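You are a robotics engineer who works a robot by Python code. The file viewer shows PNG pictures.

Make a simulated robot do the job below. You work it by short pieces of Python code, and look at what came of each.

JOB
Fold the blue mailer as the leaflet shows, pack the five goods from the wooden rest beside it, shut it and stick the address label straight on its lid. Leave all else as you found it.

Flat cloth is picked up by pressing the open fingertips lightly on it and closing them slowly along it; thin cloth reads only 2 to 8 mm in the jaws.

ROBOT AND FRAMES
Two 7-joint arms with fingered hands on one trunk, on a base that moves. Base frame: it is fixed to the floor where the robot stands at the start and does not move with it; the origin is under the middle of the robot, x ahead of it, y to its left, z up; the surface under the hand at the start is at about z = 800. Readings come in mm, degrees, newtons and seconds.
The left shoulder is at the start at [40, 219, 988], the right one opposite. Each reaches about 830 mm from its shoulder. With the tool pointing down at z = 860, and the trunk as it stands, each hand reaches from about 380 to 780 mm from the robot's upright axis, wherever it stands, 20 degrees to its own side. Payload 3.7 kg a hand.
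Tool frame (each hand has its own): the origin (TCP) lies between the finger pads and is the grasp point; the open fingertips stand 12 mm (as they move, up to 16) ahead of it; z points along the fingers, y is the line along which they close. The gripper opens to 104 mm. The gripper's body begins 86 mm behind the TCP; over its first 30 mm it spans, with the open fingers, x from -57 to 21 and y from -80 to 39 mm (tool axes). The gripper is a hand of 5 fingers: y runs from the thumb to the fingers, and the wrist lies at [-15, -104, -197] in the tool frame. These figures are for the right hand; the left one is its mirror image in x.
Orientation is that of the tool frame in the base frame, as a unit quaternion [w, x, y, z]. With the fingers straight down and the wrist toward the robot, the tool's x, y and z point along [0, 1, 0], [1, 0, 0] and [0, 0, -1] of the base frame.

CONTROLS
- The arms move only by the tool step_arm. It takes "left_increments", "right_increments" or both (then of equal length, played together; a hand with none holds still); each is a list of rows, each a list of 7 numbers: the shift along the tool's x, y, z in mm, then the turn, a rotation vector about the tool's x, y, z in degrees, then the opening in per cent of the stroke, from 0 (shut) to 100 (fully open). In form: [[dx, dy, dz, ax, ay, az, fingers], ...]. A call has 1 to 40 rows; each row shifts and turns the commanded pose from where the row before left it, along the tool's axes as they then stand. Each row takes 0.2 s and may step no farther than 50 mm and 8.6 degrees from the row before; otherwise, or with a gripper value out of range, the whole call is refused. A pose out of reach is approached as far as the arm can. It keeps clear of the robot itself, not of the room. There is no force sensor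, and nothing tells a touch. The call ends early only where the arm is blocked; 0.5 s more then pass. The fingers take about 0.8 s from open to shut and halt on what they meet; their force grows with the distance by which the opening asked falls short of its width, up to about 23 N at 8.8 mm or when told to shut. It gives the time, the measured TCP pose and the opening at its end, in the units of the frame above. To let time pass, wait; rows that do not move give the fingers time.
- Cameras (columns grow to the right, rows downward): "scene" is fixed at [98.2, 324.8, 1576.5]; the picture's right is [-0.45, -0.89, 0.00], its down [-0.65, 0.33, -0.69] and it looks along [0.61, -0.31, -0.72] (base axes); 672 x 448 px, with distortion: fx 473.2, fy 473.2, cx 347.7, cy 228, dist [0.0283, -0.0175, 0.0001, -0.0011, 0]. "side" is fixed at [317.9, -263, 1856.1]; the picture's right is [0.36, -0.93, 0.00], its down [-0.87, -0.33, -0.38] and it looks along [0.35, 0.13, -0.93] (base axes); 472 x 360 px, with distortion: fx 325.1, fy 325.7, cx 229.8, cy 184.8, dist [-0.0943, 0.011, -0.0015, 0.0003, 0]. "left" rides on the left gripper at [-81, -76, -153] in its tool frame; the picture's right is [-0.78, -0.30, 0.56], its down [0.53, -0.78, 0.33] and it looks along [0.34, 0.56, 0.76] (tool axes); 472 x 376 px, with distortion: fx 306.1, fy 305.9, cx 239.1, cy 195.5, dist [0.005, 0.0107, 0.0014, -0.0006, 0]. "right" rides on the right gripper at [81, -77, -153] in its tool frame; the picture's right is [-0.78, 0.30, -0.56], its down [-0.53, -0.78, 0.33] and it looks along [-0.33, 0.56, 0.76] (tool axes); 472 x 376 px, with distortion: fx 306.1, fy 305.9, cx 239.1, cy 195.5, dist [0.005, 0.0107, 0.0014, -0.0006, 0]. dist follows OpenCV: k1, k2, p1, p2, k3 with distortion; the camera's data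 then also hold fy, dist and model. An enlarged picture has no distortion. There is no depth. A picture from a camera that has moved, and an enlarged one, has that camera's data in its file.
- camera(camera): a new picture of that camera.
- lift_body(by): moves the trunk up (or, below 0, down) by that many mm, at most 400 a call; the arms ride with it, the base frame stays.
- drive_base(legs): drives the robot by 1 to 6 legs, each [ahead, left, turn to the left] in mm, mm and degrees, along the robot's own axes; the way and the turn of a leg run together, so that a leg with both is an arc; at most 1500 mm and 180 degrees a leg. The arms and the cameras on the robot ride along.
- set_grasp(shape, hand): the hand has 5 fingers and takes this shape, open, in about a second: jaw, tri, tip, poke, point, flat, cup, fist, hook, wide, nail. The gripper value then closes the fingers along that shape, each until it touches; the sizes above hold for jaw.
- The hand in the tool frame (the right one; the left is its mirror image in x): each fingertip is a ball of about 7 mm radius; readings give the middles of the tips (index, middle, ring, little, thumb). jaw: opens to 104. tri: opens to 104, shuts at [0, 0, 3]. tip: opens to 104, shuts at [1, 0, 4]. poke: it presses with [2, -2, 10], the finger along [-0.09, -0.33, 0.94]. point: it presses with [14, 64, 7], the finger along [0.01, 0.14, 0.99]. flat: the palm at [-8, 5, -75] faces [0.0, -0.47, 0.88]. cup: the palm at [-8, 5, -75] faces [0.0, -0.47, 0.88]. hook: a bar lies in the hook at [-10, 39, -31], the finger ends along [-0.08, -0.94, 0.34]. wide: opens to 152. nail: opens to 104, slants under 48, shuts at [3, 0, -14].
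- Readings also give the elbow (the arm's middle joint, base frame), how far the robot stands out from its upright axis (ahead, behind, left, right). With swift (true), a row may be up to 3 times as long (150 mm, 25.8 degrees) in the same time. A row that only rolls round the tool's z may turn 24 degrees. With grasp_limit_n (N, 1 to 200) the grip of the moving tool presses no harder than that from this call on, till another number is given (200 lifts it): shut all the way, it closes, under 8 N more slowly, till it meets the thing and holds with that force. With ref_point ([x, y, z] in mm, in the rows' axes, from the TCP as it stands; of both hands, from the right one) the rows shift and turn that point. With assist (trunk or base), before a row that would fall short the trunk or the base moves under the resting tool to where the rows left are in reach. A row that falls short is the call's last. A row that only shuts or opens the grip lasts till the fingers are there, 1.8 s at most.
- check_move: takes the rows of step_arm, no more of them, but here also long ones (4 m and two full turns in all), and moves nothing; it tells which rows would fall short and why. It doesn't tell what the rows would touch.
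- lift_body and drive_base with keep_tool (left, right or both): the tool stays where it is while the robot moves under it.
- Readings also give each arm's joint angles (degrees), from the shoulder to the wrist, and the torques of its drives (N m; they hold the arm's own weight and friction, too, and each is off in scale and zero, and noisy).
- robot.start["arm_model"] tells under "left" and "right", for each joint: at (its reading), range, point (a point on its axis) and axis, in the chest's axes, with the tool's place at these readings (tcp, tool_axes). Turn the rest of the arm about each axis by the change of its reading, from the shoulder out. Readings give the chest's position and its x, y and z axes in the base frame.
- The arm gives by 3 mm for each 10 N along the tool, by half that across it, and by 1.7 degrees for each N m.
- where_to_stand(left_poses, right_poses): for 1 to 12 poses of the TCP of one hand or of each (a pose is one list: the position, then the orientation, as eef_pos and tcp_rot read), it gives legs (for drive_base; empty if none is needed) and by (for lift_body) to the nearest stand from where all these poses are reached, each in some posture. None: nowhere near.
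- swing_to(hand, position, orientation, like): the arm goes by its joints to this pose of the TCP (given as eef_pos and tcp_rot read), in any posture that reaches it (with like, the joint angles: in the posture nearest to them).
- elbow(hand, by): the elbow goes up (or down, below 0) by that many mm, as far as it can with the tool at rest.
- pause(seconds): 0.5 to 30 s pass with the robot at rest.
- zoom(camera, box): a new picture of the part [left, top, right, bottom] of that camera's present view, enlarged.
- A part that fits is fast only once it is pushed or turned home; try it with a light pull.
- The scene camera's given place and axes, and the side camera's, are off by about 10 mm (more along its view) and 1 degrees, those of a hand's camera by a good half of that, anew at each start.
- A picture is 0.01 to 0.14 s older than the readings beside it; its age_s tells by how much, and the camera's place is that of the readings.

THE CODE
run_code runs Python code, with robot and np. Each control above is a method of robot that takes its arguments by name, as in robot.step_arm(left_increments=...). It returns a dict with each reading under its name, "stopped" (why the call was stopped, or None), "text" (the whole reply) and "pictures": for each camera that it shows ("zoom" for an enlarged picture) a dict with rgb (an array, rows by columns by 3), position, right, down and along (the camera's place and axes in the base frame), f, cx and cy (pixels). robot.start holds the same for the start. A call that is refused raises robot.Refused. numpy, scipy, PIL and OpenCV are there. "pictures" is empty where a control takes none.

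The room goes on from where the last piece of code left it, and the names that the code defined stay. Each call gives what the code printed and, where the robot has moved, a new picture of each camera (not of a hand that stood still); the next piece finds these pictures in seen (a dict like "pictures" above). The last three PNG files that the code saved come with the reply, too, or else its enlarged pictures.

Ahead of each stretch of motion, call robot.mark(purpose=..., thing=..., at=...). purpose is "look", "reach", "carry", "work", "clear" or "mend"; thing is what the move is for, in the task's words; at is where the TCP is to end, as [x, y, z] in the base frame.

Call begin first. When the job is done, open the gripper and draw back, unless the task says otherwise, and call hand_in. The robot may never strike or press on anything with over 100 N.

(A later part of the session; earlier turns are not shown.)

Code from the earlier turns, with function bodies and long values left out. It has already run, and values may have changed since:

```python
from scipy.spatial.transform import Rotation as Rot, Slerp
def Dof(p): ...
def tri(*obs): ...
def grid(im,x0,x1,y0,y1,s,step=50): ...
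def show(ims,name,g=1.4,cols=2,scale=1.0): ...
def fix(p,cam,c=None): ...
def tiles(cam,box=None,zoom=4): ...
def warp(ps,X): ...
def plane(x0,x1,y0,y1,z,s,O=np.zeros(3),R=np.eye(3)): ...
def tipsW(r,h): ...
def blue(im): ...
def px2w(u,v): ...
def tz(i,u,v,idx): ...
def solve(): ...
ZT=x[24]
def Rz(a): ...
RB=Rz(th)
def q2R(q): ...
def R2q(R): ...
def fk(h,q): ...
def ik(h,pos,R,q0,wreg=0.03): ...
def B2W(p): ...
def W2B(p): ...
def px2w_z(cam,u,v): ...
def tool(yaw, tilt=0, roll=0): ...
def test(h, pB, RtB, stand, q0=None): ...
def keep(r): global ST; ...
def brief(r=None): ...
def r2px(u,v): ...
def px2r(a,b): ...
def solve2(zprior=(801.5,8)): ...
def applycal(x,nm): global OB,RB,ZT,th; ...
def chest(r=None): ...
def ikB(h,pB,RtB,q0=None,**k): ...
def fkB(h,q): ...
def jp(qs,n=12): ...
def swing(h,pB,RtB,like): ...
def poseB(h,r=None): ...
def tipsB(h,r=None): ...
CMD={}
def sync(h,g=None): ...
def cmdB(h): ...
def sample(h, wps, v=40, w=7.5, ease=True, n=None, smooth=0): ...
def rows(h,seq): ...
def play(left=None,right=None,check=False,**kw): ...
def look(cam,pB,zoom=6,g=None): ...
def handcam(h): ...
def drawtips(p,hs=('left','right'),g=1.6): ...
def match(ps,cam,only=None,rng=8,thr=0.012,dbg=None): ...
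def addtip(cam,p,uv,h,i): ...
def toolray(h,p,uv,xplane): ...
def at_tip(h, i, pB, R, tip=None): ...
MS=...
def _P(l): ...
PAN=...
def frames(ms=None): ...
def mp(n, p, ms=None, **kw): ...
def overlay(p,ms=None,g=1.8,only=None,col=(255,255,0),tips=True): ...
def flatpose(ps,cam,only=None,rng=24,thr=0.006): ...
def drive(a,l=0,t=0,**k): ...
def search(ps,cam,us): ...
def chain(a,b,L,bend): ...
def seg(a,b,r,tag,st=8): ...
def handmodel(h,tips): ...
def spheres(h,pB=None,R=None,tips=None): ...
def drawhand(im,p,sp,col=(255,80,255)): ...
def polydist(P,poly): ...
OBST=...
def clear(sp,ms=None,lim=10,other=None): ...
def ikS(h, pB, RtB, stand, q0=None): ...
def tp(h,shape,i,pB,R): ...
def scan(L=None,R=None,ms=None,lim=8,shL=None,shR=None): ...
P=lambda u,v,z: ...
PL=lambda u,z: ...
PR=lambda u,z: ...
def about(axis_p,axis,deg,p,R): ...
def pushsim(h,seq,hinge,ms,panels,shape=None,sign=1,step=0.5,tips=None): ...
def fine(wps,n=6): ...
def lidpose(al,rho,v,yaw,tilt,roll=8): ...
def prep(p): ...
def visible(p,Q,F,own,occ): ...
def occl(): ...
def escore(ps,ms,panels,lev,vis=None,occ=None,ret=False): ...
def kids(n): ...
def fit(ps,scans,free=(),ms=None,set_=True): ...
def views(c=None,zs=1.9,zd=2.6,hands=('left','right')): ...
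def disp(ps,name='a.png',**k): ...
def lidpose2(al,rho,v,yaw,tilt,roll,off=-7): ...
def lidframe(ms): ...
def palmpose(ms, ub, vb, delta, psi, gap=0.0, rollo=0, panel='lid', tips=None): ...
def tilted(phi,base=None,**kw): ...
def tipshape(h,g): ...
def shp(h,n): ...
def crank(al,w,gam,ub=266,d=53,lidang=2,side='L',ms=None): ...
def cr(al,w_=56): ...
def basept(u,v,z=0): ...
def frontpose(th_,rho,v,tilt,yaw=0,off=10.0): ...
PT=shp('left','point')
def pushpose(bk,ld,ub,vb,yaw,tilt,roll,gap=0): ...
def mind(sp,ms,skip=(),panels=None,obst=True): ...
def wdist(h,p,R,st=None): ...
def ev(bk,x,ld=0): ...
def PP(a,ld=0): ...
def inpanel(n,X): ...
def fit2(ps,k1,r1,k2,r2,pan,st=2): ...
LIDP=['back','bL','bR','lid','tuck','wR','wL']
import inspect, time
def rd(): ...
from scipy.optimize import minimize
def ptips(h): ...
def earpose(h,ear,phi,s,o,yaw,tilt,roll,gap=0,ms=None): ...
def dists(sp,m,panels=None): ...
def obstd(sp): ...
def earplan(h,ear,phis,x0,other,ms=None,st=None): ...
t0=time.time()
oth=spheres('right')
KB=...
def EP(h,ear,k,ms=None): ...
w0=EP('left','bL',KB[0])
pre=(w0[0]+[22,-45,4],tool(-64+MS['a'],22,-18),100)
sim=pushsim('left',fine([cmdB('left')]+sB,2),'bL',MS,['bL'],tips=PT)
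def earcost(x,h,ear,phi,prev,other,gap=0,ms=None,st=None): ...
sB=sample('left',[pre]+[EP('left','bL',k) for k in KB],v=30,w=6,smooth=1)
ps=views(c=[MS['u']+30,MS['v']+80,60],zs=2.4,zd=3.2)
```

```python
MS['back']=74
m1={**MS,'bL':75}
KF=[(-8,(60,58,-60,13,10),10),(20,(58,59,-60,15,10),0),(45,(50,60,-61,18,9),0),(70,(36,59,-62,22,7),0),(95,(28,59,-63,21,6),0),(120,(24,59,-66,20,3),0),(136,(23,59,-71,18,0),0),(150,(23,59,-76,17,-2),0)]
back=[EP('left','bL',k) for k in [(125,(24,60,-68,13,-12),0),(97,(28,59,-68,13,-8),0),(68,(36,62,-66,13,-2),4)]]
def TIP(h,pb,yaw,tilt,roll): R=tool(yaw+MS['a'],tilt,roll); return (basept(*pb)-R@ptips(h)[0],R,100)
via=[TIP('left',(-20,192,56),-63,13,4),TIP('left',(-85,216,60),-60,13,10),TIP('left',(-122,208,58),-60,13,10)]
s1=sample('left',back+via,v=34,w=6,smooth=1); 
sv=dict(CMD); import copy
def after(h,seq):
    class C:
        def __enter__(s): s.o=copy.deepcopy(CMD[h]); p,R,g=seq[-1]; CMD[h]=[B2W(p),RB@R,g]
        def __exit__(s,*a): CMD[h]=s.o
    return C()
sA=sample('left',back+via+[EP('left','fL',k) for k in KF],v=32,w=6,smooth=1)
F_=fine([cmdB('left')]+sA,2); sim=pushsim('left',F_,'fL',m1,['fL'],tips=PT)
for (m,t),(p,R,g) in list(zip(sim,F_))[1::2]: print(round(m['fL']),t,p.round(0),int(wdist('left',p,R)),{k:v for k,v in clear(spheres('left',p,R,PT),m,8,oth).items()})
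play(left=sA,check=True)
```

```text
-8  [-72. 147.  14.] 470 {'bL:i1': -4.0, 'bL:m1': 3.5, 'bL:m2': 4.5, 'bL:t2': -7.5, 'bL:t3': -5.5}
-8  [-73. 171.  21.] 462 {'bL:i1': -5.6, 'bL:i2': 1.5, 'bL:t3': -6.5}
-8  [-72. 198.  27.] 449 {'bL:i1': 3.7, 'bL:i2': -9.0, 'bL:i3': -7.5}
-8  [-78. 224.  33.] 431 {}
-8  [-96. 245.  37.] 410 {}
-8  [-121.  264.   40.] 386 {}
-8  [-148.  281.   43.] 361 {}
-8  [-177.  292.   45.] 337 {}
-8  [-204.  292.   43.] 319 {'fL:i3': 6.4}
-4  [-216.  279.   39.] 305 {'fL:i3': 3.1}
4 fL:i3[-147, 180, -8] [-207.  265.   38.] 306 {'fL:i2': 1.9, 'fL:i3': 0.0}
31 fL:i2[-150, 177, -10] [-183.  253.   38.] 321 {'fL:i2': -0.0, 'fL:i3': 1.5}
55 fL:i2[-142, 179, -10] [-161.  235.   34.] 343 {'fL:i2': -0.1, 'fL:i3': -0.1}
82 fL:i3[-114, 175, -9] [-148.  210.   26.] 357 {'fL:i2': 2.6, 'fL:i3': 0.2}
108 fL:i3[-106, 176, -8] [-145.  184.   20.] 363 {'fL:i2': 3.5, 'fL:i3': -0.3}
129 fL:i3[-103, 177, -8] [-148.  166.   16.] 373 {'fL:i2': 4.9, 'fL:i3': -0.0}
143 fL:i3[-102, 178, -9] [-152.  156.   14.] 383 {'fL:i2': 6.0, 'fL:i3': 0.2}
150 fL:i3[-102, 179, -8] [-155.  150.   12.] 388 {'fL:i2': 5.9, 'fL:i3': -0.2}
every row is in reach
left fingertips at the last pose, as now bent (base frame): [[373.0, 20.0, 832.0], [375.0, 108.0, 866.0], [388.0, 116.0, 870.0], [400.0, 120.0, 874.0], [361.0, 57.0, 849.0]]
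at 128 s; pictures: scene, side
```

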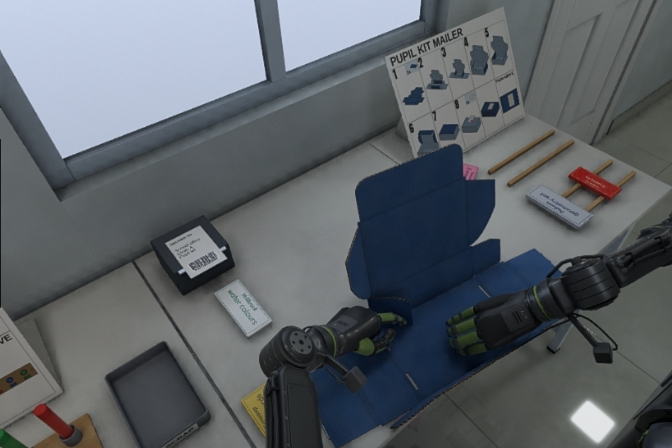

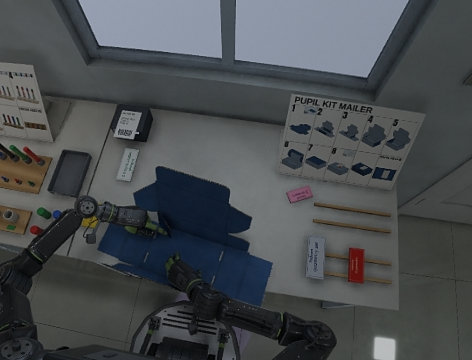

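```python
via=[TIP('left',(-20,194,56),-63,13,4),TIP('left',(-88,222,60),-60,13,10),TIP('left',(-128,214,58),-60,13,10)]
KF[0]=(-8,(60,60,-60,13,10),14)
sA=sample('left',back+via+[EP('left','fL',k) for k in KF],v=32,w=6,smooth=1)
robot.mark(purpose='work',thing='front left ear of the mailer',at=B2W(sA[-1][0]).tolist())
play(left=sA); brief()
MS.update(bL=75,fL=145)
ps=views(c=[MS['u'],MS['v']+80,60],zs=2.4,zd=3.2); fit2(ps,'back',(62,82),'bL',(56,100),LIDP); fit2(ps,'front',(56,78),'fL',(126,156),['front','fL','fR']); fit(ps,{},free=('back','lid','bL','front','fL')); disp(ps)
```

```text
left at [-154.7  152.9   11.9] err [ 0.4  2.6 -0.3] ang [-0.  -0.2 -0. ] gap 0.0
left B [-154.7  152.9   11.9] gap 0.0 point q [31.0, 62.0, -58.0, 110.0, 110.0, -46.0, -67.0] tq [8.27, 6.69, 3.81, 2.76, 0.93, -0.04, 0.12]
right B [-160.4  -18.5   13.5] gap 63.7 jaw q [35.0, 40.0, -76.0, 131.0, 15.0, -58.0, -1.0] tq [4.2, 2.33, -1.1, 1.06, 1.17, -0.31, 0.49]
t 131.8 base [55.8, -129.6, 11.1] chest [60.6, -130.9, 1174.0]
{'back': 70.0, 'lid': 0.0, 'bL': 73.8, 'front': 71.5, 'fL': 148.8}
at 132 s; pictures: scene, left, side, a.png
```

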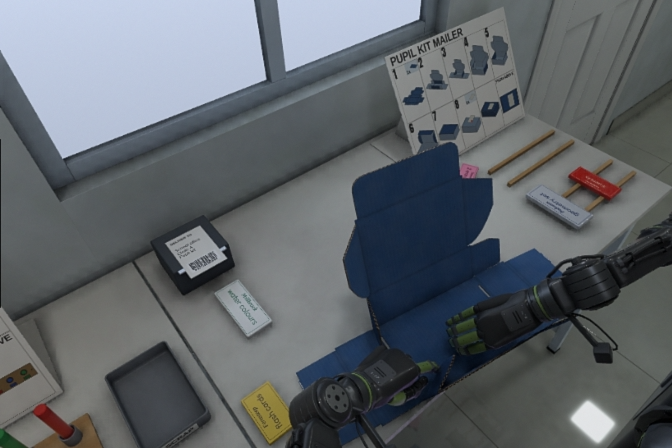

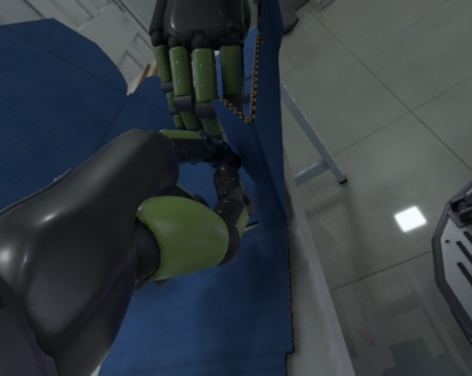

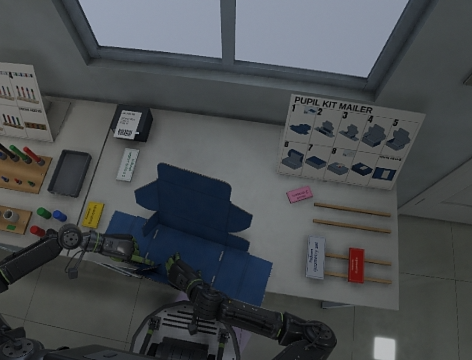

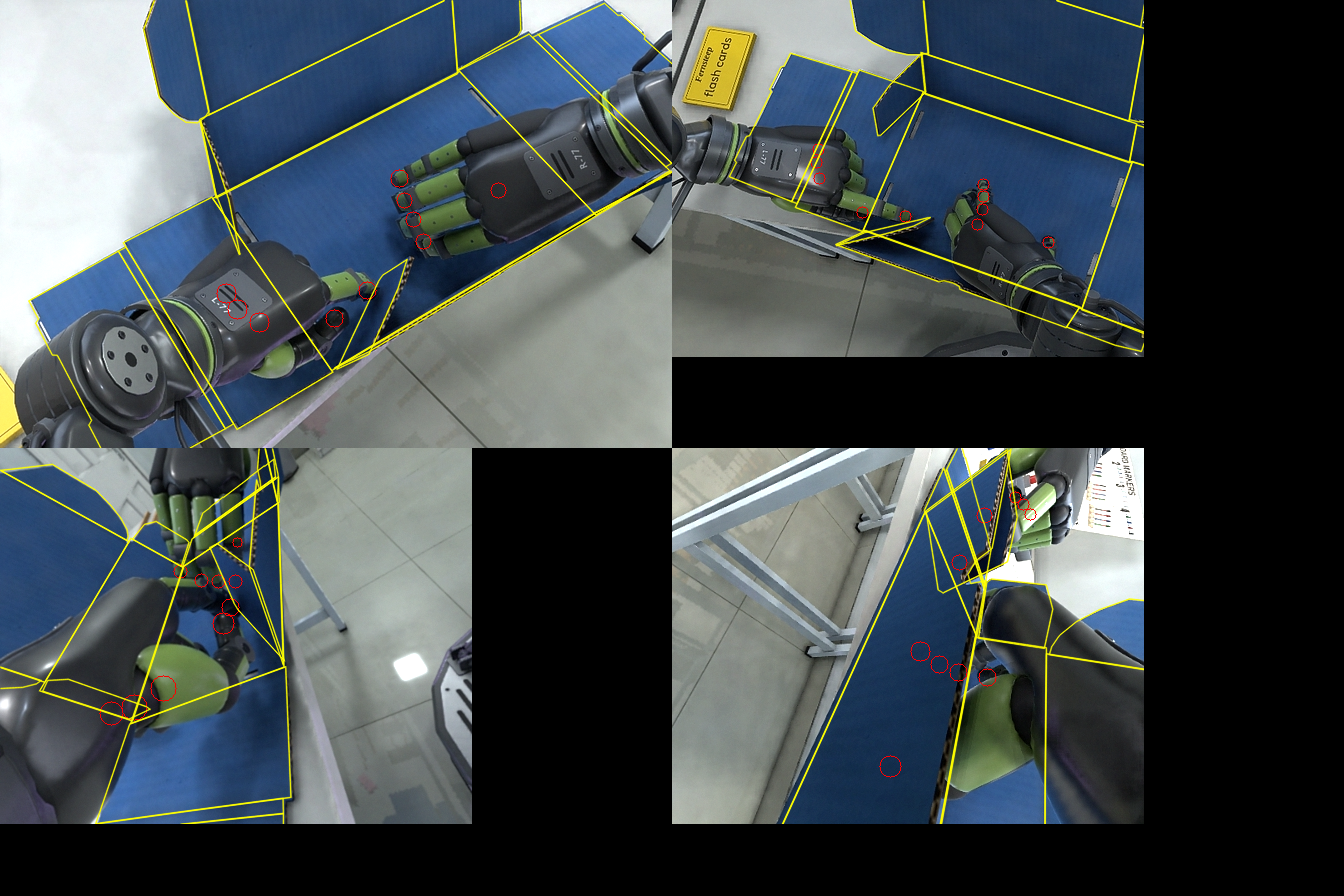

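```python
keep(robot.pause(seconds=8)); brief()
ps=views(c=[MS['u'],MS['v']+80,60],zs=2.4,zd=3.2); fit(ps,{},free=('back','lid','bL','front','fL'));
print(np.array(ST['left_fingertips'])[0])
```

```text
left B [-154.6  153.4   11.9] gap 96.3 point q [31.0, 62.0, -58.0, 110.0, 110.0, -46.0, -67.0] tq [8.42, 6.11, 3.76, 2.67, 0.95, -0.1, 0.19]
right B [-160.5  -17.1   14.6] gap 63.1 jaw q [35.0, 40.0, -76.0, 131.0, 15.0, -58.0, -1.0] tq [4.6, 2.14, -0.67, 0.51, 1.04, -0.61, 0.51]
t 139.8 base [55.8, -129.6, 11.1] chest [60.6, -130.7, 1174.0]
{'back': 70.0, 'lid': -0.2, 'bL': 73.8, 'front': 68.8, 'fL': 147.8}
[-14.4  63.5   0.5]
at 140 s; pictures: scene, left, side, 534_zoom.png, 535_zoom.png
```

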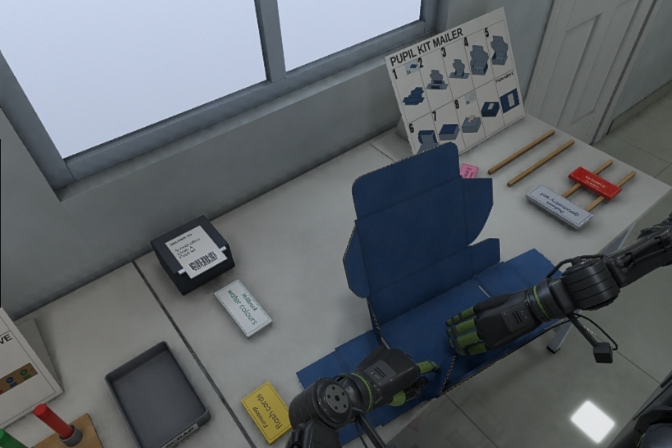

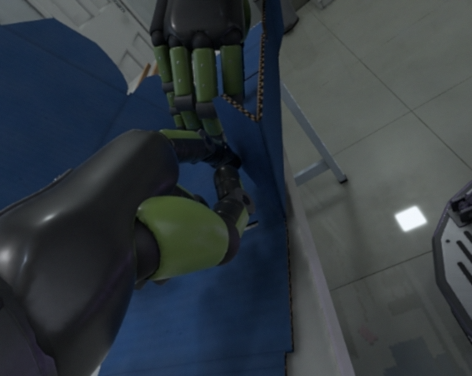

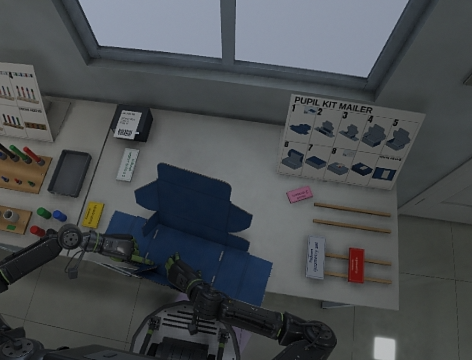

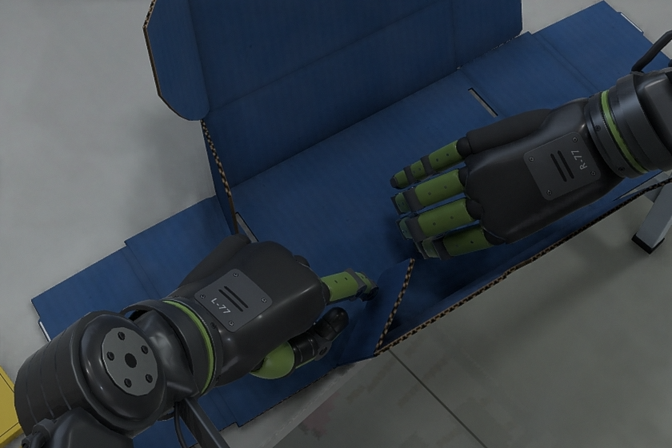

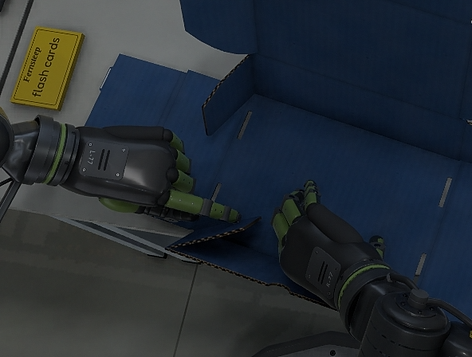

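```python
def Rchi(h,chi,rho,a=None):
    sv=1 if h=='left' else -1; c,s=np.cos(np.radians(chi)),np.sin(np.radians(chi))
    y=np.array([0,sv*c,s]); n=np.array([0,-sv*s,c]); z=np.cos(np.radians(rho))*np.array([1.,0,0])+np.sin(np.radians(rho))*n
    return Rz(np.radians(MS['a'] if a is None else a))@np.stack([np.cross(y,z),y,z],1)
def sidems(h,tb,ts,ms=None,**kw):
    S_='L' if h=='left' else 'R'; return {**(ms or MS),'o'+S_:tb,'t'+S_:ts/2,'i'+S_:ts/2,**kw}
def rollpose(h,tb,ts,rt,d,ub,rho,gt=0,gi=0,ms=None,**kw):
    S_='L' if h=='left' else 'R'; sv=1 if h=='left' else -1; m=sidems(h,tb,ts,ms,**kw); Ra=Rz(np.radians(m['a']))
    T=mp('o'+S_,(ub,sv*(122.9+rt),-9.5-gt),m); I=mp('i'+S_,(ub,sv*(208+d),-8.5-gi),m); ch=Ra.T@(I-T)
    def f(x):
        t=tipshape(h,x[1]); R=Rchi(h,x[0],rho,m['a']); return (Ra.T@R@(t[0]-t[4])-ch)[1:]
    from scipy.optimize import least_squares
    c0=np.degrees(np.arctan2(ch[2],sv*ch[1]))%360; c0=c0-360 if c0>300 else c0
    x=least_squares(f,[c0,50]).x; g=float(np.clip(x[1],0,100)); R=Rchi(h,x[0],rho,m['a'])
    return T-R@tipshape(h,g)[4],R,g,m,x[0]
mE={**MS,'fL':74,'bL':74,'fR':74,'bR':74,'front':70,'back':70}
def earfor(tb): return float(np.interp(tb,[0,58,75,90],[74,74,83,90]))
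KR=[(0,0,58,35,-54,10,58,12),(15,8,58,35,-54,10,40,0),(35,18,58,35,-53,12,10,0),(52,22,58,36,-50,16,0,0),(70,25,58,38,-45,24,0,0),(88,30,58,42,-38,34,0,0),(90,55,58,45,-32,46,0,0),(90,80,58,45,-28,56,0,0),(90,110,56,46,-26,64,0,0),(90,140,52,46,-24,70,0,0),(90,165,42,46,-24,72,0,0),(90,180,34,44,-24,72,0,0)]
for st in [(-505,7,0,1175),(-580,7,0,1175),(-635,7,0,1100)]:
  q=np.array([40,35,-60,100,60,-30,0.]); print(st)
  for k in KR[::-1]:
    e=earfor(k[0]); w=70 if k[1]<90 else 86
    p,R,g,m,chi=rollpose('right',*k,ms=mE,fR=e,bR=e,front=w,back=w); 
    if k is KR[-1]: q=np.array(ST['right_joint angles'])
    q,er=ikS('right',p,R,st,q)
    print(k[:2],'chi %.0f g %.0f'%(chi,g),p.round(0),int(wdist('right',p,R,st)),q,er, clear(spheres('right',p,R,tipshape('right',g)),m,7) if st[0]==-505 else '')
```

```text
(-505, 7, 0, 1175)
(90, 180) chi 175 g 8 [-168. -109.   37.] 279 [ 41.  62. -72. 133.  47. -41. -13.] 0.0 {'fR:i3': 3.3, 'fR:m2': -8.7, 'fR:m3': -7.2, 'fR:r2': -2.0, 'fR:r3': 2.5, 'fR:t3': 1.7, 'oR:i3': 6.0, 'oR:m2': -6.0, 'oR:m3': -7.5, 'oR:r2': -6.8, 'oR:r3': -2.8, 'oR:l2': -3.1, 'oR:l3': 0.1, 'oR:t3': -1.0, 'tR:m2': 4.7, 'tR:m3': -4.1, 'tR:r1': 3.5, 'tR:r2': -4.6, 'tR:r3': -0.8, 'tR:l1': 3.3, 'tR:l2': -3.9, 'tR:l3': 0.2, 'iR:i3': -0.5, 'iR:m2': -6.9, 'iR:m3': -5.4, 'iR:r1': 2.5, 'iR:r2': -6.2, 'iR:r3': 3.7, 'iR:l1': 3.1, 'iR:l2': -1.8, 'iR:l3': 5.8, 'iR:t3': 5.5}
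(90, 165) chi 186 g 20 [-167. -102.   42.] 275 [ 47.  54. -74. 134.  46. -60.  -8.] 0.0 {'fR:m2': 2.7, 'fR:m3': 3.1, 'fR:r2': 4.1, 'fR:r3': 5.6, 'fR:t3': 1.7, 'oR:m2': 5.5, 'oR:m3': 5.0, 'oR:r2': -1.6, 'oR:r3': -0.1, 'oR:l2': 4.5, 'oR:l3': 6.0, 'oR:t3': -1.0, 'tR:m2': 4.4, 'tR:m3': -0.6, 'tR:r2': -7.4, 'tR:r3': -5.9, 'tR:l2': 0.5, 'tR:l3': 2.0, 'iR:i3': -0.5, 'iR:m2': -4.2, 'iR:m3': -2.7, 'iR:r2': -8.2, 'iR:r3': -6.7, 'iR:l2': 0.9, 'iR:l3': 2.4}
(90, 140) chi 180 g 35 [-165.  -95.   54.] 266 [ 45.  57. -72. 136.  43. -54.  -8.] 0.0 {'fR:t3': 1.7, 'oR:t3': -1.0, 'tR:m2': 4.7, 'tR:m3': 6.0, 'tR:r2': 2.6, 'tR:r3': 4.1, 'iR:i3': -0.5, 'iR:m2': 0.8, 'iR:m3': 2.3, 'iR:r2': 2.4, 'iR:r3': 3.9}
(90, 110) chi 162 g 47 [-167.  -91.   67.] 260 [ 30.  66. -66. 137.  29. -27.  -3.] 0.0 {'fR:t3': 1.7, 'oR:t3': -1.0, 'tR:m2': 6.2, 'iR:i3': -0.5, 'iR:m2': 4.3, 'iR:m3': 5.8}
(90, 80) chi 143 g 53 [-170.  -93.   80.] 281 [ -9.  62. -35. 133.  21.  -1.  -9.] 0.0 {'fR:t3': 1.7, 'oR:t3': -1.0, 'iR:i3': -0.5}
(90, 55) chi 126 g 57 [-175.  -99.   88.] 315 [-25.  50. -27. 126.  20.  21. -18.] 0.0 {'fR:t3': 1.7, 'oR:t3': -1.0, 'iR:i3': -0.5}
(88, 30) chi 107 g 55 [-183. -111.   92.] 361 [-30.  36. -27. 115.  21.  45. -22.] 0.0 {'fR:t3': 2.8, 'oR:t3': -1.0, 'iR:i2': 6.6, 'iR:i3': -0.5}
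(70, 25) chi 85 g 51 [-195. -140.   85.] 409 [-30.  25. -28. 103.  25.  67. -17.] 0.0 {'oR:t2': 3.2, 'oR:t3': -1.0, 'iR:i2': 4.2, 'iR:i3': -0.5}
(52, 22) chi 65 g 49 [-205. -164.   69.] 437 [-29.  15. -28.  96.  33.  79.  -9.] 0.0 {'oR:t2': 0.1, 'oR:t3': -1.0, 'iR:i2': 2.2, 'iR:i3': -0.5}
(35, 18) chi 54 g 51 [-211. -184.   44.] 457 [-29.  11. -27.  91.  38.  85.  -1.] 0.0 {'iR:i2': -0.8, 'iR:i3': -0.5}
(15, 8) chi 50 g 62 [-215. -200.   -3.] 496 [-26.   8. -26.  79.  40.  90.   7.] 0.0 {'iR:i2': -6.2, 'iR:i3': -4.7}
(0, 0) chi 36 g 62 [-214. -196.  -45.] 533 [-21.   2. -25.  66.  45.  94.  22.] 0.0 {'iR:i2': 4.3, 'iR:i3': 5.8}
(-580, 7, 0, 1175)
(90, 180) chi 175 g 8 [-168. -109.   37.] 344 [ 45.  55. -67. 119.  62. -43. -27.] 0.0 
(90, 165) chi 186 g 20 [-167. -102.   42.] 342 [ 51.  48. -70. 120.  56. -59. -20.] 0.0 
(90, 140) chi 180 g 35 [-165.  -95.   54.] 333 [ 49.  51. -68. 122.  55. -53. -20.] 0.0 
(90, 110) chi 162 g 47 [-167.  -91.   67.] 322 [ 38.  59. -65. 124.  52. -27. -22.] 0.0 
(90, 80) chi 143 g 53 [-170.  -93.   80.] 332 [ 18.  61. -54. 122.  48.   1. -26.] 0.0 
(90, 55) chi 126 g 57 [-175.  -99.   88.] 354 [  4.  56. -48. 117.  48.  24. -34.] 0.0 
(88, 30) chi 107 g 55 [-183. -111.   92.] 389 [ -5.  45. -47. 108.  46.  48. -36.] 0.0 
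(70, 25) chi 85 g 51 [-195. -140.   85.] 431 [ -8.  34. -46.  98.  46.  70. -29.] 0.0 
(52, 22) chi 65 g 49 [-205. -164.   69.] 456 [-10.  24. -44.  91.  51.  83. -19.] 0.0 
(35, 18) chi 54 g 51 [-211. -184.   44.] 474 [-12.  19. -42.  86.  55.  88. -11.] 0.0 
(15, 8) chi 50 g 62 [-215. -200.   -3.] 512 [-10.  15. -39.  73.  56.  92.  -1.] 0.0 
(0, 0) chi 36 g 62 [-214. -196.  -45.] 548 [ -7.   6. -36.  60.  59.  96.  17.] 0.0 
(-635, 7, 0, 1100)
(90, 180) chi 175 g 8 [-168. -109.   37.] 372 [ 49.  48. -54. 113.  73. -58. -34.] 0.0 
(90, 165) chi 186 g 20 [-167. -102.   42.] 376 [ 57.  42. -58. 112.  67. -71. -27.] 0.0 
(90, 140) chi 180 g 35 [-165.  -95.   54.] 366 [ 54.  44. -56. 114.  67. -65. -28.] 0.0 
(90, 110) chi 162 g 47 [-167.  -91.   67.] 344 [ 42.  52. -49. 119.  69. -43. -33.] 0.0 
(90, 80) chi 143 g 53 [-170.  -93.   80.] 336 [ 30.  59. -48. 121.  76. -12. -43.] 0.0 
(90, 55) chi 126 g 57 [-175.  -99.   88.] 340 [ 20.  59. -50. 120.  69.  15. -42.] 0.0 
(88, 30) chi 107 g 55 [-183. -111.   92.] 359 [  9.  50. -49. 116.  64.  39. -45.] 0.0 
(70, 25) chi 85 g 51 [-195. -140.   85.] 390 [  2.  40. -48. 108.  61.  61. -38.] 0.0 
(52, 22) chi 65 g 49 [-205. -164.   69.] 412 [ -1.  29. -46. 103.  63.  75. -31.] 0.0 
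(35, 18) chi 54 g 51 [-211. -184.   44.] 428 [ -3.  25. -45.  99.  66.  81. -24.] 0.0 
(15, 8) chi 50 g 62 [-215. -200.   -3.] 462 [ -4.  22. -44.  89.  66.  86. -15.] 0.0 
(0, 0) chi 36 g 62 [-214. -196.  -45.] 498 [ -3.  14. -43.  78.  69.  90.   0.] 0.0
at 140 s; pictures: none, as the robot has not moved
```

```python
for g in (0,30,60,100): print(g,shp('right',g).round(0).tolist())
print(np.array(ST['right_fingertips']).round(1).tolist())
def jaw(h,g):
    G=[0,10,20,30,40,50,60,70,80,90,100]; T=np.array([shp(h,x) for x in G]); return np.array([[np.interp(g,G,T[:,i,j]) for j in range(3)] for i in range(5)])
def rollpose(h,tb,ts,rt,d,ub,rho,gt=0,gi=0,ms=None,**kw):
    from scipy.optimize import least_squares
    S_='L' if h=='left' else 'R'; sv=1 if h=='left' else -1; m=sidems(h,tb,ts,ms,**kw); Ra=Rz(np.radians(m['a']))
    T=mp('o'+S_,(ub,sv*(122.9+rt),-9.5-gt),m); I=mp('i'+S_,(ub,sv*(208+d),-8.5-gi),m); ch=Ra.T@(I-T)
    def f(x):
        t=jaw(h,np.clip(x[1],0,100)); R=Rchi(h,x[0],rho,m['a']); return (Ra.T@R@(t[0]-t[4])-ch)[1:]
    c0=np.degrees(np.arctan2(ch[2],sv*ch[1]))%360; c0=c0-360 if c0>300 else c0
    x=least_squares(f,[c0,45],diff_step=1e-3).x; g=float(np.clip(x[1],0,100)); R=Rchi(h,x[0],rho,m['a'])
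    return T-R@jaw(h,g)[4],R,g,m,x[0]
def Ry(d): return Rot.from_euler('y',d,degrees=True).as_matrix()
LH=tool(-90+MS['a'],1.5)@Ry(15); t=jaw('left',70); print('tips z',(t@LH.T).round(1))
pLH=basept(-22,42,0); pLH[2]=7.2-(t@LH.T)[:,2].min(); print(pLH)
spL=spheres('left',pLH,LH,t); st2=(-590,7,0,1175)
print(clear(spL,mE,16)); print(clear(spL,{**mE,'front':90,'back':90},16)); print(ikS('left',pLH,LH,st2,np.array(ST['left_joint angles'])),wdist('left',pLH,LH,st2))
for k in KR:
    e=earfor(k[0]); w=70 if k[1]<90 else 86
    p,R,g,m,chi=rollpose('right',*k,ms=mE,fR=e,bR=e,front=w,back=w)
    print(k[:2],'chi %.0f g %.0f'%(chi,g),p.round(0),{k:v for k,v in clear(spheres('right',p,R,jaw('right',g)),m,7,spL).items() if k[:2] not in('fR','bR') or k[3]!='t'},{k:v for k,v in clear(spL,m,16).items() if k[1]=='R'})
```

```text
0 [[6.0, 7.0, 4.0], [-11.0, 7.0, 4.0], [-27.0, 8.0, 0.0], [-42.0, 10.0, -12.0], [0.0, -8.0, 3.0]]
30 [[6.0, 22.0, 4.0], [-11.0, 23.0, 4.0], [-27.0, 24.0, 0.0], [-42.0, 24.0, -14.0], [0.0, -23.0, 3.0]]
60 [[6.0, 38.0, 4.0], [-11.0, 38.0, 4.0], [-28.0, 39.0, 1.0], [-43.0, 38.0, -16.0], [0.0, -38.0, 2.0]]
100 [[6.0, 58.0, 4.0], [-11.0, 59.0, 4.0], [-28.0, 60.0, 1.0], [-44.0, 56.0, -18.0], [0.0, -59.0, 2.0]]
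[[6.0, 38.3, 4.0], [-11.3, 37.6, 3.8], [-26.6, 39.3, -0.1], [-43.4, 41.3, -12.2], [-0.7, -38.9, 4.0]]
tips z [[-12.  -41.8  -4.4]
 [  4.4 -44.5   0.1]
 [ 19.6 -47.8   7.5]
 [ 30.1 -47.4  28.1]
 [  7.6  42.7  -3.4]]
[-138.3   50.5   11.6]
{'base:i2': 13.3, 'base:i3': -0.3, 'base:m3': 4.2, 'base:r3': 11.5, 'base:t2': 15.3, 'base:t3': -0.9, 'table:t3': 0.6}
{'base:i2': 13.3, 'base:i3': -0.3, 'base:m3': 4.2, 'base:r3': 11.5, 'base:t2': 15.3, 'base:t3': -0.9, 'front:t1': 13.4, 'front:palm': 15.9, 'fL:t1': 14.5, 'table:t3': 0.6}
(array([ 51.,  36., -68.,  97.,  80., -55., -56.]), 0.0) 434.74879274451956
(0, 0) chi 32 g 61 [-214. -197.  -47.] {'iR:i2': 5.9} {}
(15, 8) chi 47 g 62 [-215. -201.   -5.] {'iR:i2': -4.6, 'iR:i3': -3.1} {}
(35, 18) chi 50 g 51 [-211. -186.   42.] {'iR:i2': 0.7, 'iR:i3': -0.5} {}
(52, 22) chi 61 g 49 [-205. -166.   68.] {'oR:t2': -0.6, 'oR:t3': -1.0, 'iR:i2': 3.7, 'iR:i3': -0.5} {}
(70, 25) chi 81 g 51 [-196. -142.   84.] {'oR:t2': 2.6, 'oR:t3': -1.0, 'iR:i2': 5.5, 'iR:i3': -0.5} {}
(88, 30) chi 103 g 55 [-184. -113.   92.] {'oR:t2': 6.6, 'oR:t3': -1.0, 'iR:i3': -0.5} {}
(90, 55) chi 123 g 57 [-175. -101.   89.] {'oR:t3': -1.0, 'iR:i3': -0.5} {}
(90, 80) chi 140 g 53 [-170.  -95.   81.] {'oR:t3': -1.0, 'iR:i3': -0.5} {}
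(90, 110) chi 160 g 46 [-167.  -92.   68.] {'oR:t3': -1.0, 'iR:i3': -0.5, 'iR:m3': 5.3} {}
(90, 140) chi 178 g 35 [-165.  -95.   55.] {'oR:t3': -1.0, 'iR:i3': -0.5, 'iR:m3': 3.1} {}
(90, 165) chi 183 g 19 [-167. -103.   43.] {'oR:t3': -1.0, 'iR:i3': -0.5, 'iR:m3': 1.2, 'iR:r3': 4.8} {}
(90, 180) chi 171 g 8 [-168. -109.   38.] {'fR:i3': 3.3, 'fR:m3': 2.5, 'fR:r3': 5.7, 'bR:r3': 4.6, 'bR:l3': 1.3, 'oR:i3': 6.0, 'oR:m3': 5.3, 'oR:r3': 4.9, 'oR:l3': 4.0, 'oR:t3': -1.0, 'tR:l3': 6.4, 'iR:i3': -0.5, 'iR:m3': -1.3, 'iR:r3': -1.6, 'iR:l3': -2.5, 'iR:t3': 5.5} {}
at 140 s; pictures: none, as the robot has not moved
```

```python
def mir(k): return (k[0],(k[1][0],k[1][1],-k[1][2],k[1][3],-k[1][4]),k[2])
KBR=[mir(k) for k in KB]; KFR=[mir(k) for k in KF]
mR={**MS,'fL':74,'front':70}
for k in KBR:
    p,R,m=earpose('right','bR',k[0],*k[1],gap=k[2],ms=mR); print(k[0],p.round(0),int(wdist('right',p,R,st2)),clear(spheres('right',p,R,ptips('right')),m,9,spL))
for k in KFR:
    p,R,m=earpose('right','fR',k[0],*k[1],gap=k[2],ms={**mR,'bR':74}); print(k[0],p.round(0),int(wdist('right',p,R,st2)),clear(spheres('right',p,R,ptips('right')),m,9,spL))
backF=[EP('left','fL',k) for k in [(125,(24,59,-67,20,2),0),(97,(28,59,-65,18,6),0),(68,(40,62,-66,14,8),4)]]
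preL=(basept(-22,110,125),LH,100)
wl=backF+[(backF[-1][0]+[8,6,55],tool(-74+MS['a'],8,11),100),preL]
sL=sample('left',wl,v=32,w=6,smooth=1)
pr,Rr,_=cmdB('right'); pm=poseB('right')[0]
preR=(basept(20,-250,95),tool(76+MS['a'],12,4),60)
sR=[(pr,Rr,60)]*3+sample('right',[(pm+[0,0,22],None,None),(pm+[12,-40,100],tool(86+MS['a'],5)@Ry(-20),None),(basept(-5,-160,118),tool(80+MS['a'],9)@Ry(-5),None),preR],v=45,w=7,smooth=1)
print(len(sL),len(sR)); scan(L=sL,R=sR,ms=mR,lim=8)
play(left=sL,right=sR,check=True)
```

```text
-3 [ -53. -250.   22.] 561 {'bR:i2': 6.9, 'bR:i3': 8.1}
20 [ -85. -245.   29.] 528 {'bR:i2': -1.6, 'bR:i3': -0.8}
45 [-108. -231.   28.] 504 {'bR:i2': -0.2, 'bR:i3': -0.5}
70 [-123. -209.   28.] 482 {'bR:i2': 1.4, 'bR:i3': -0.5}
95 [-129. -184.   28.] 462 {'bR:i2': 2.0, 'bR:i3': -0.5}
120 [-123. -159.   24.] 456 {'bR:i2': 2.5, 'bR:i3': -0.5}
136 [-117. -144.   18.] 462 {'bR:i2': 3.1, 'bR:i3': -0.5}
150 [-110. -132.   10.] 467 {'bR:i2': 3.2, 'bR:i3': -0.5}
-8 [-309. -207.   32.] 239 {}
20 [-268. -215.   42.] 263 {'fR:i2': 1.1, 'fR:i3': -1.3}
45 [-240. -209.   39.] 290 {'fR:i2': -1.2, 'fR:i3': -0.5}
70 [-215. -191.   27.] 322 {'fR:i2': 1.3, 'fR:i3': -0.5}
95 [-201. -169.   22.] 331 {'fR:i2': 2.4, 'fR:i3': -0.5}
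120 [-197. -145.   17.] 345 {'fR:i2': 3.8, 'fR:i3': -0.5}
136 [-197. -132.   15.] 361 {'fR:i2': 4.8, 'fR:i3': -0.5}
150 [-200. -121.   12.] 375 {'fR:i2': 5.5, 'fR:i3': -0.5}
11 12
12 rows {'L fL:i1': (-8.9, 2), 'L fL:m1': (-7.2, 0), 'L fL:m2': (0.1, 0), 'L fL:r1': (3.4, 0), 'L fL:t2': (0.6, 0), 'L fL:t3': (-8.8, 0), 'R base:i2': (4.4, 0), 'R base:i3': (-7.1, 0), 'R base:m3': (1.4, 0), 'R base:t2': (3.9, 0), 'R base:t3': (-9.0, 0), 'R table:t3': (-7.7, 0), 'L fL:i2': (-7.7, 3), 'L fL:i3': (-7.5, 3)}
every row is in reach
left fingertips at the last pose, as now bent (base frame): [[393.0, -8.0, 924.0], [398.0, 64.0, 983.0], [411.0, 68.0, 993.0], [422.0, 67.0, 1000.0], [382.0, 24.0, 948.0]]
right fingertips at the last pose, as now bent (base frame): [[461.0, -265.0, 901.0], [477.0, -268.0, 900.0], [493.0, -271.0, 903.0], [510.0, -275.0, 914.0], [452.0, -340.0, 885.0]]
at 140 s; pictures: scene, side
```

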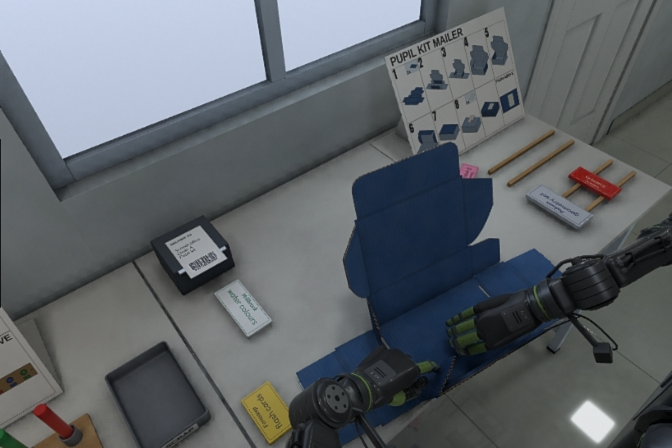

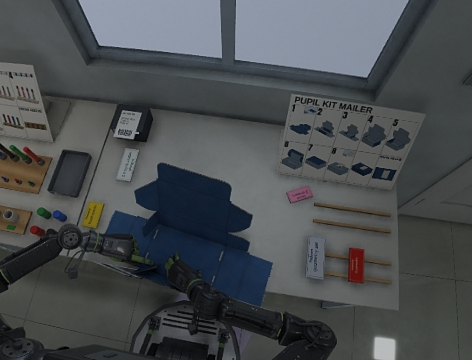

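```python
robot.mark(purpose='clear',thing='front left ear of the mailer',at=B2W(preL[0]).tolist())
play(left=sL,right=sR)
robot.mark(purpose='reach',thing='floor of the mailer',at=B2W(pLH).tolist())
keep(robot.set_grasp(shape='jaw',hand='left')); keep(robot.set_grasp(shape='point',hand='right'))
drive(-95,0,0,keep_tool='both'); sync('left',100); sync('right',100)
stand=(*W2B([*ST['robot x, y, heading'][:2],ZT])[:2],0,1175); brief()
MS.update(fL=76)
ps=views(c=[MS['u']+20,MS['v'],60],zs=1.8,zd=2.6); fit2(ps,'front',(62,78),'fL',(60,100),['front','fL','fR']); fit(ps,{},free=('u','v','a','back','lid','bL','front','fL','bR','fR','wR')); disp(ps)
```

```text
left at [-126.1  120.3  123.6] err [ 1.1  2.7 -1.4] ang [ 0.1  0.2 -0. ] gap 96.3
right at [-145.1 -244.5   92.7] err [-0.5 -0.1 -2.3] ang [ 0.1 -0.   0.1] gap 63.4
base B [-598.     1.1    0. ] -0.06342238585789062
left B [-124.5  121.3  123.9] gap 95.6 jaw q [57.0, 45.0, -56.0, 103.0, 92.0, -69.0, -58.0] tq [12.61, 2.99, 4.99, 1.78, 0.64, 0.39, 0.22]
right B [-143.9 -244.7   94.1] gap 96.0 point q [48.0, 67.0, -57.0, 98.0, 115.0, -54.0, -54.0] tq [11.66, 5.13, 6.42, 3.02, 0.58, 0.26, 0.05]
t 148.5 base [-34.2, -153.8, 11.5] chest [-28.9, -149.9, 1175.3]
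{'u': -124.4, 'v': np.float64(5.1), 'a': -9.1, 'back': 70.0, 'lid': 0.0, 'bL': 73.8, 'front': 71.0, 'fL': 86.2, 'bR': -3.0, 'fR': -7.0, 'wR': -0.5}
at 149 s; pictures: scene, right, left, side, a.png
```

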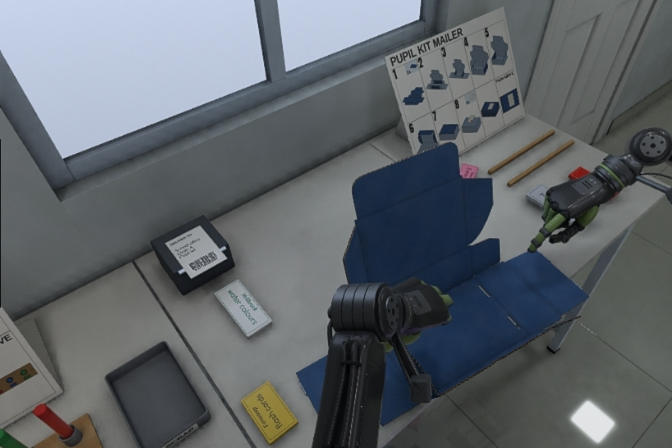

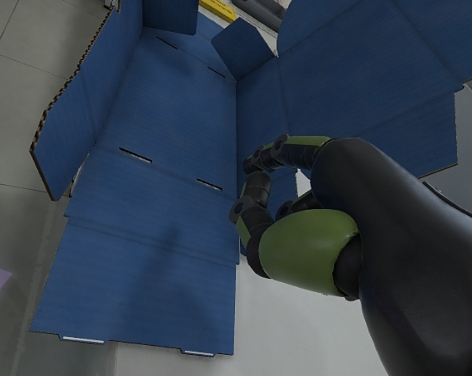

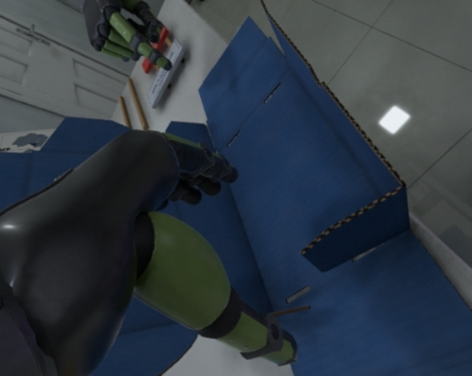

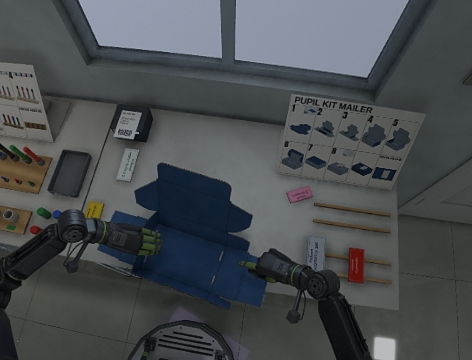

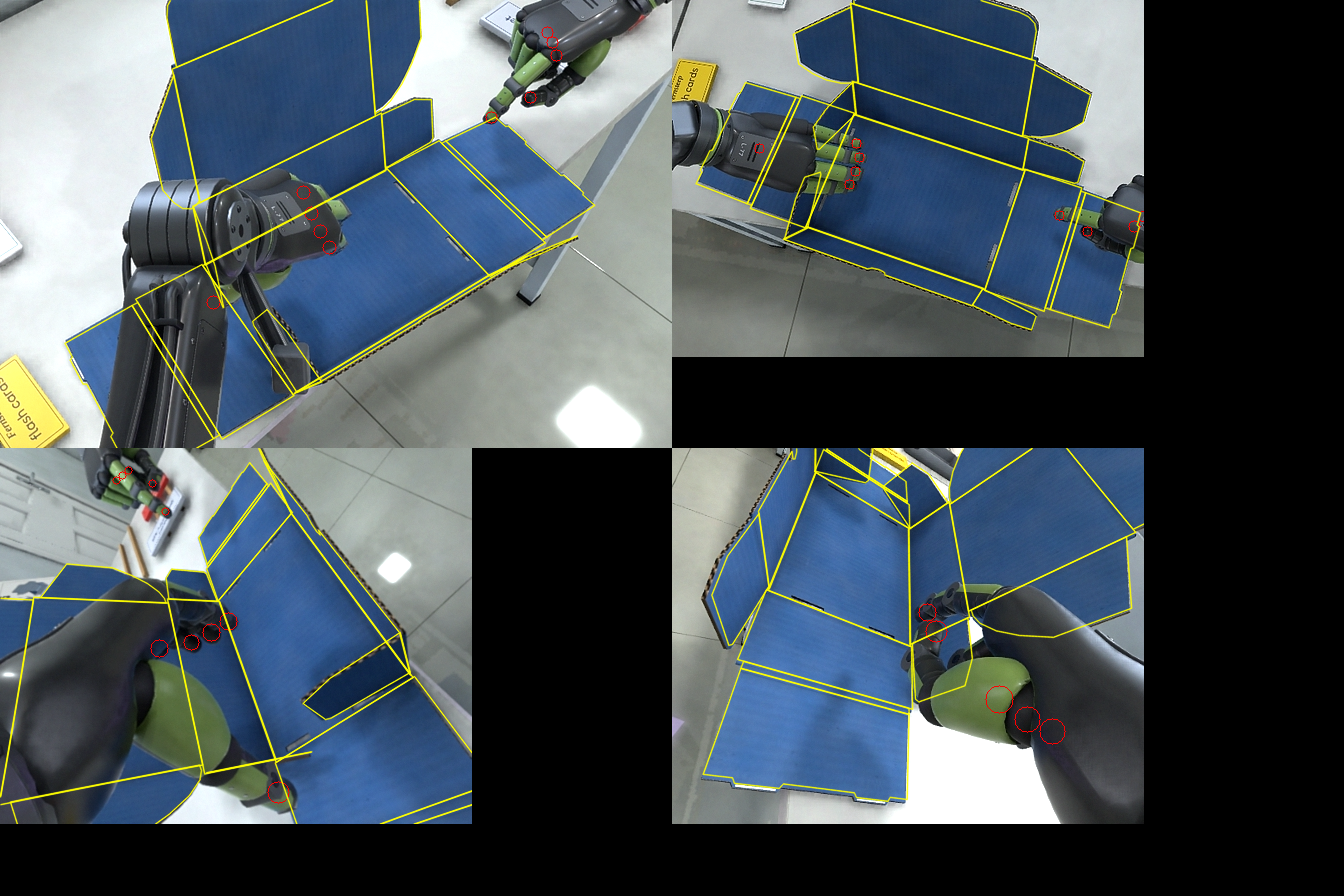

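```python
LH=tool(-90+MS['a'],1.8)@Ry(15); t=jaw('left',70)
pLH=basept(-22,42,0); pLH[2]=7.2-(t@LH.T)[:,2].min()
sL=sample('left',[(pLH+[2,14,96],LH,72),(pLH+[0,0,50],LH,70),(pLH+[0,0,10],LH,70)],v=40,smooth=1)
sL+=[(pLH+[0,0,z],LH,70) for z in (2,-4,-8)]
w0=EP('right','bR',KBR[0])
def TIPR(pb,yaw,tilt,roll): return TIP('right',pb,yaw,tilt,roll)
viaR=[TIPR((70,-214,84),74,14,10),TIPR((112,-212,60),72,16,14),w0]
sR=sample('right',viaR,n=len(sL),smooth=1)
for s in sR: print(s[0].round(0),clear(spheres('right',s[0],s[1],ptips('right')),MS,12))
for s in sL: print(s[0].round(0),clear(spheres('left',s[0],s[1],jaw('left',s[2])),MS,12))
play(left=sL,right=sR,check=True)
```

```text
[-135. -252.   88.] {}
[-123. -263.   79.] {}
[-109. -274.   68.] {}
[ -93. -280.   57.] {}
[ -77. -281.   46.] {}
[ -64. -275.   35.] {'bR:i3': 4.1}
[ -56. -262.   27.] {'bR:i2': 9.9, 'bR:i3': 5.2}
[ -53. -250.   22.] {'bR:i2': 6.9, 'bR:i3': 8.1}
[-129.   99.  118.] {}
[-135.   74.  103.] {}
[-138.   57.   75.] {}
[-139.   51.   44.] {}
[-140.   50.   21.] {'base:i3': 9.7, 'base:t3': 8.7, 'fL:t1': 9.6, 'table:t3': 10.2}
[-140.   50.   13.] {'base:i3': 1.7, 'base:m3': 6.2, 'base:t3': 0.7, 'fL:t1': 9.5, 'table:t3': 2.2}
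[-140.   50.    7.] {'base:i2': 9.3, 'base:i3': -4.3, 'base:m3': 0.2, 'base:r3': 7.5, 'base:t2': 10.8, 'base:t3': -5.3, 'fL:t1': 9.3, 'table:t3': -3.8}
[-140.   50.    3.] {'base:i2': 5.3, 'base:i3': -7.5, 'base:m2': 8.5, 'base:m3': -3.8, 'base:r3': 3.5, 'base:t2': 6.8, 'base:t3': -9.0, 'fL:t1': 9.3, 'table:t3': -7.8}
every row is in reach
left fingertips at the last pose, as now bent (base frame): [[402.0, -73.0, 803.0], [419.0, -73.0, 807.0], [433.0, -73.0, 815.0], [443.0, -69.0, 837.0], [402.0, 45.0, 803.0]]
right fingertips at the last pose, as now bent (base frame): [[553.0, -230.0, 844.0], [568.0, -318.0, 873.0], [582.0, -326.0, 873.0], [594.0, -329.0, 875.0], [545.0, -269.0, 861.0]]
at 151 s; pictures: scene, side
```

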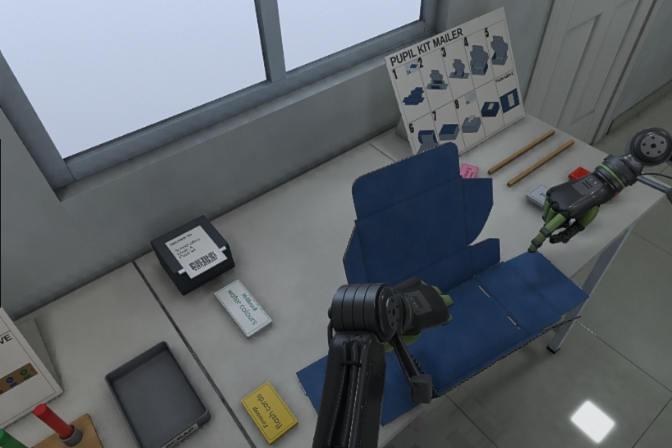

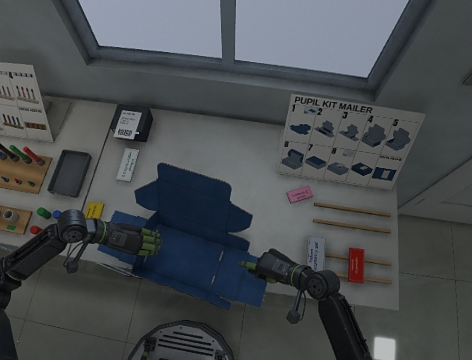

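```python
viaR=[TIPR((72,-218,84),74,14,10),TIPR((122,-214,62),72,16,14),EP('right','bR',(-3,KBR[0][1],14))]
sR=sample('right',viaR,n=len(sL),smooth=1)
robot.mark(purpose='reach',thing='floor and back right ear of the mailer',at=B2W(sR[-1][0]).tolist())
play(left=sL,right=sR); brief()
sB=sample('right',[EP('right','bR',k) for k in KBR[1:]],v=30,w=6,smooth=1)
robot.mark(purpose='work',thing='back right ear of the mailer',at=B2W(sB[-1][0]).tolist())
play(right=sB); brief()
MS.update(bR=146)
ps=views(c=[MS['u']+10,MS['v']-50,60],zs=2.2,zd=3.0); fit2(ps,'back',(60,80),'bR',(120,156),LIDP); fit(ps,{},free=('u','v','a','back','lid','bR','fL','front')); disp(ps)
```

```text
left at [-140.3   47.1   13.6] err [-0.8 -2.9 10.3] ang [ 0.2 -0.5  0.3] gap 71.5
right at [ -47.9 -252.3   20.5] err [ 0.9 -1.5  0.1] ang [ 0.1 -0.1  0.3] gap 96.0
left B [-140.3   47.1   13.6] gap 71.5 jaw q [48.0, 35.0, -63.0, 98.0, 76.0, -57.0, -55.0] tq [6.69, 3.55, -0.19, -1.95, -0.6, -0.54, -0.08]
right B [ -47.9 -252.3   20.5] gap 96.0 point q [53.0, 42.0, -55.0, 52.0, 120.0, -70.0, -72.0] tq [16.74, 3.42, 5.1, 4.49, 0.99, -0.17, 0.07]
t 152.8 base [-34.2, -153.8, 11.6] chest [-29.9, -151.6, 1174.3]
right at [-110.2 -134.1   10.8] err [-0.2 -1.3  0.8] ang [-0.1 -0.3  0.2] gap 96.0
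left B [-140.6   47.2   12.7] gap 72.0 jaw q [48.0, 35.0, -63.0, 98.0, 76.0, -57.0, -55.0] tq [6.52, 3.75, -0.53, -1.53, -0.3, -0.84, 0.06]
right B [-110.2 -134.1   10.8] gap 96.0 point q [45.0, 49.0, -63.0, 88.0, 109.0, -40.0, -42.0] tq [14.56, 2.28, 5.5, 4.18, 0.46, 0.27, 0.05]
t 155.6 base [-34.1, -153.8, 11.5] chest [-30.2, -152.5, 1172.8]
{'u': -122.3, 'v': np.float64(4.6), 'a': -9.1, 'back': 72.2, 'lid': -0.2, 'bR': 146.8, 'fL': 93.0, 'front': 70.0}
at 156 s; pictures: scene, right, left, side, a.png
```

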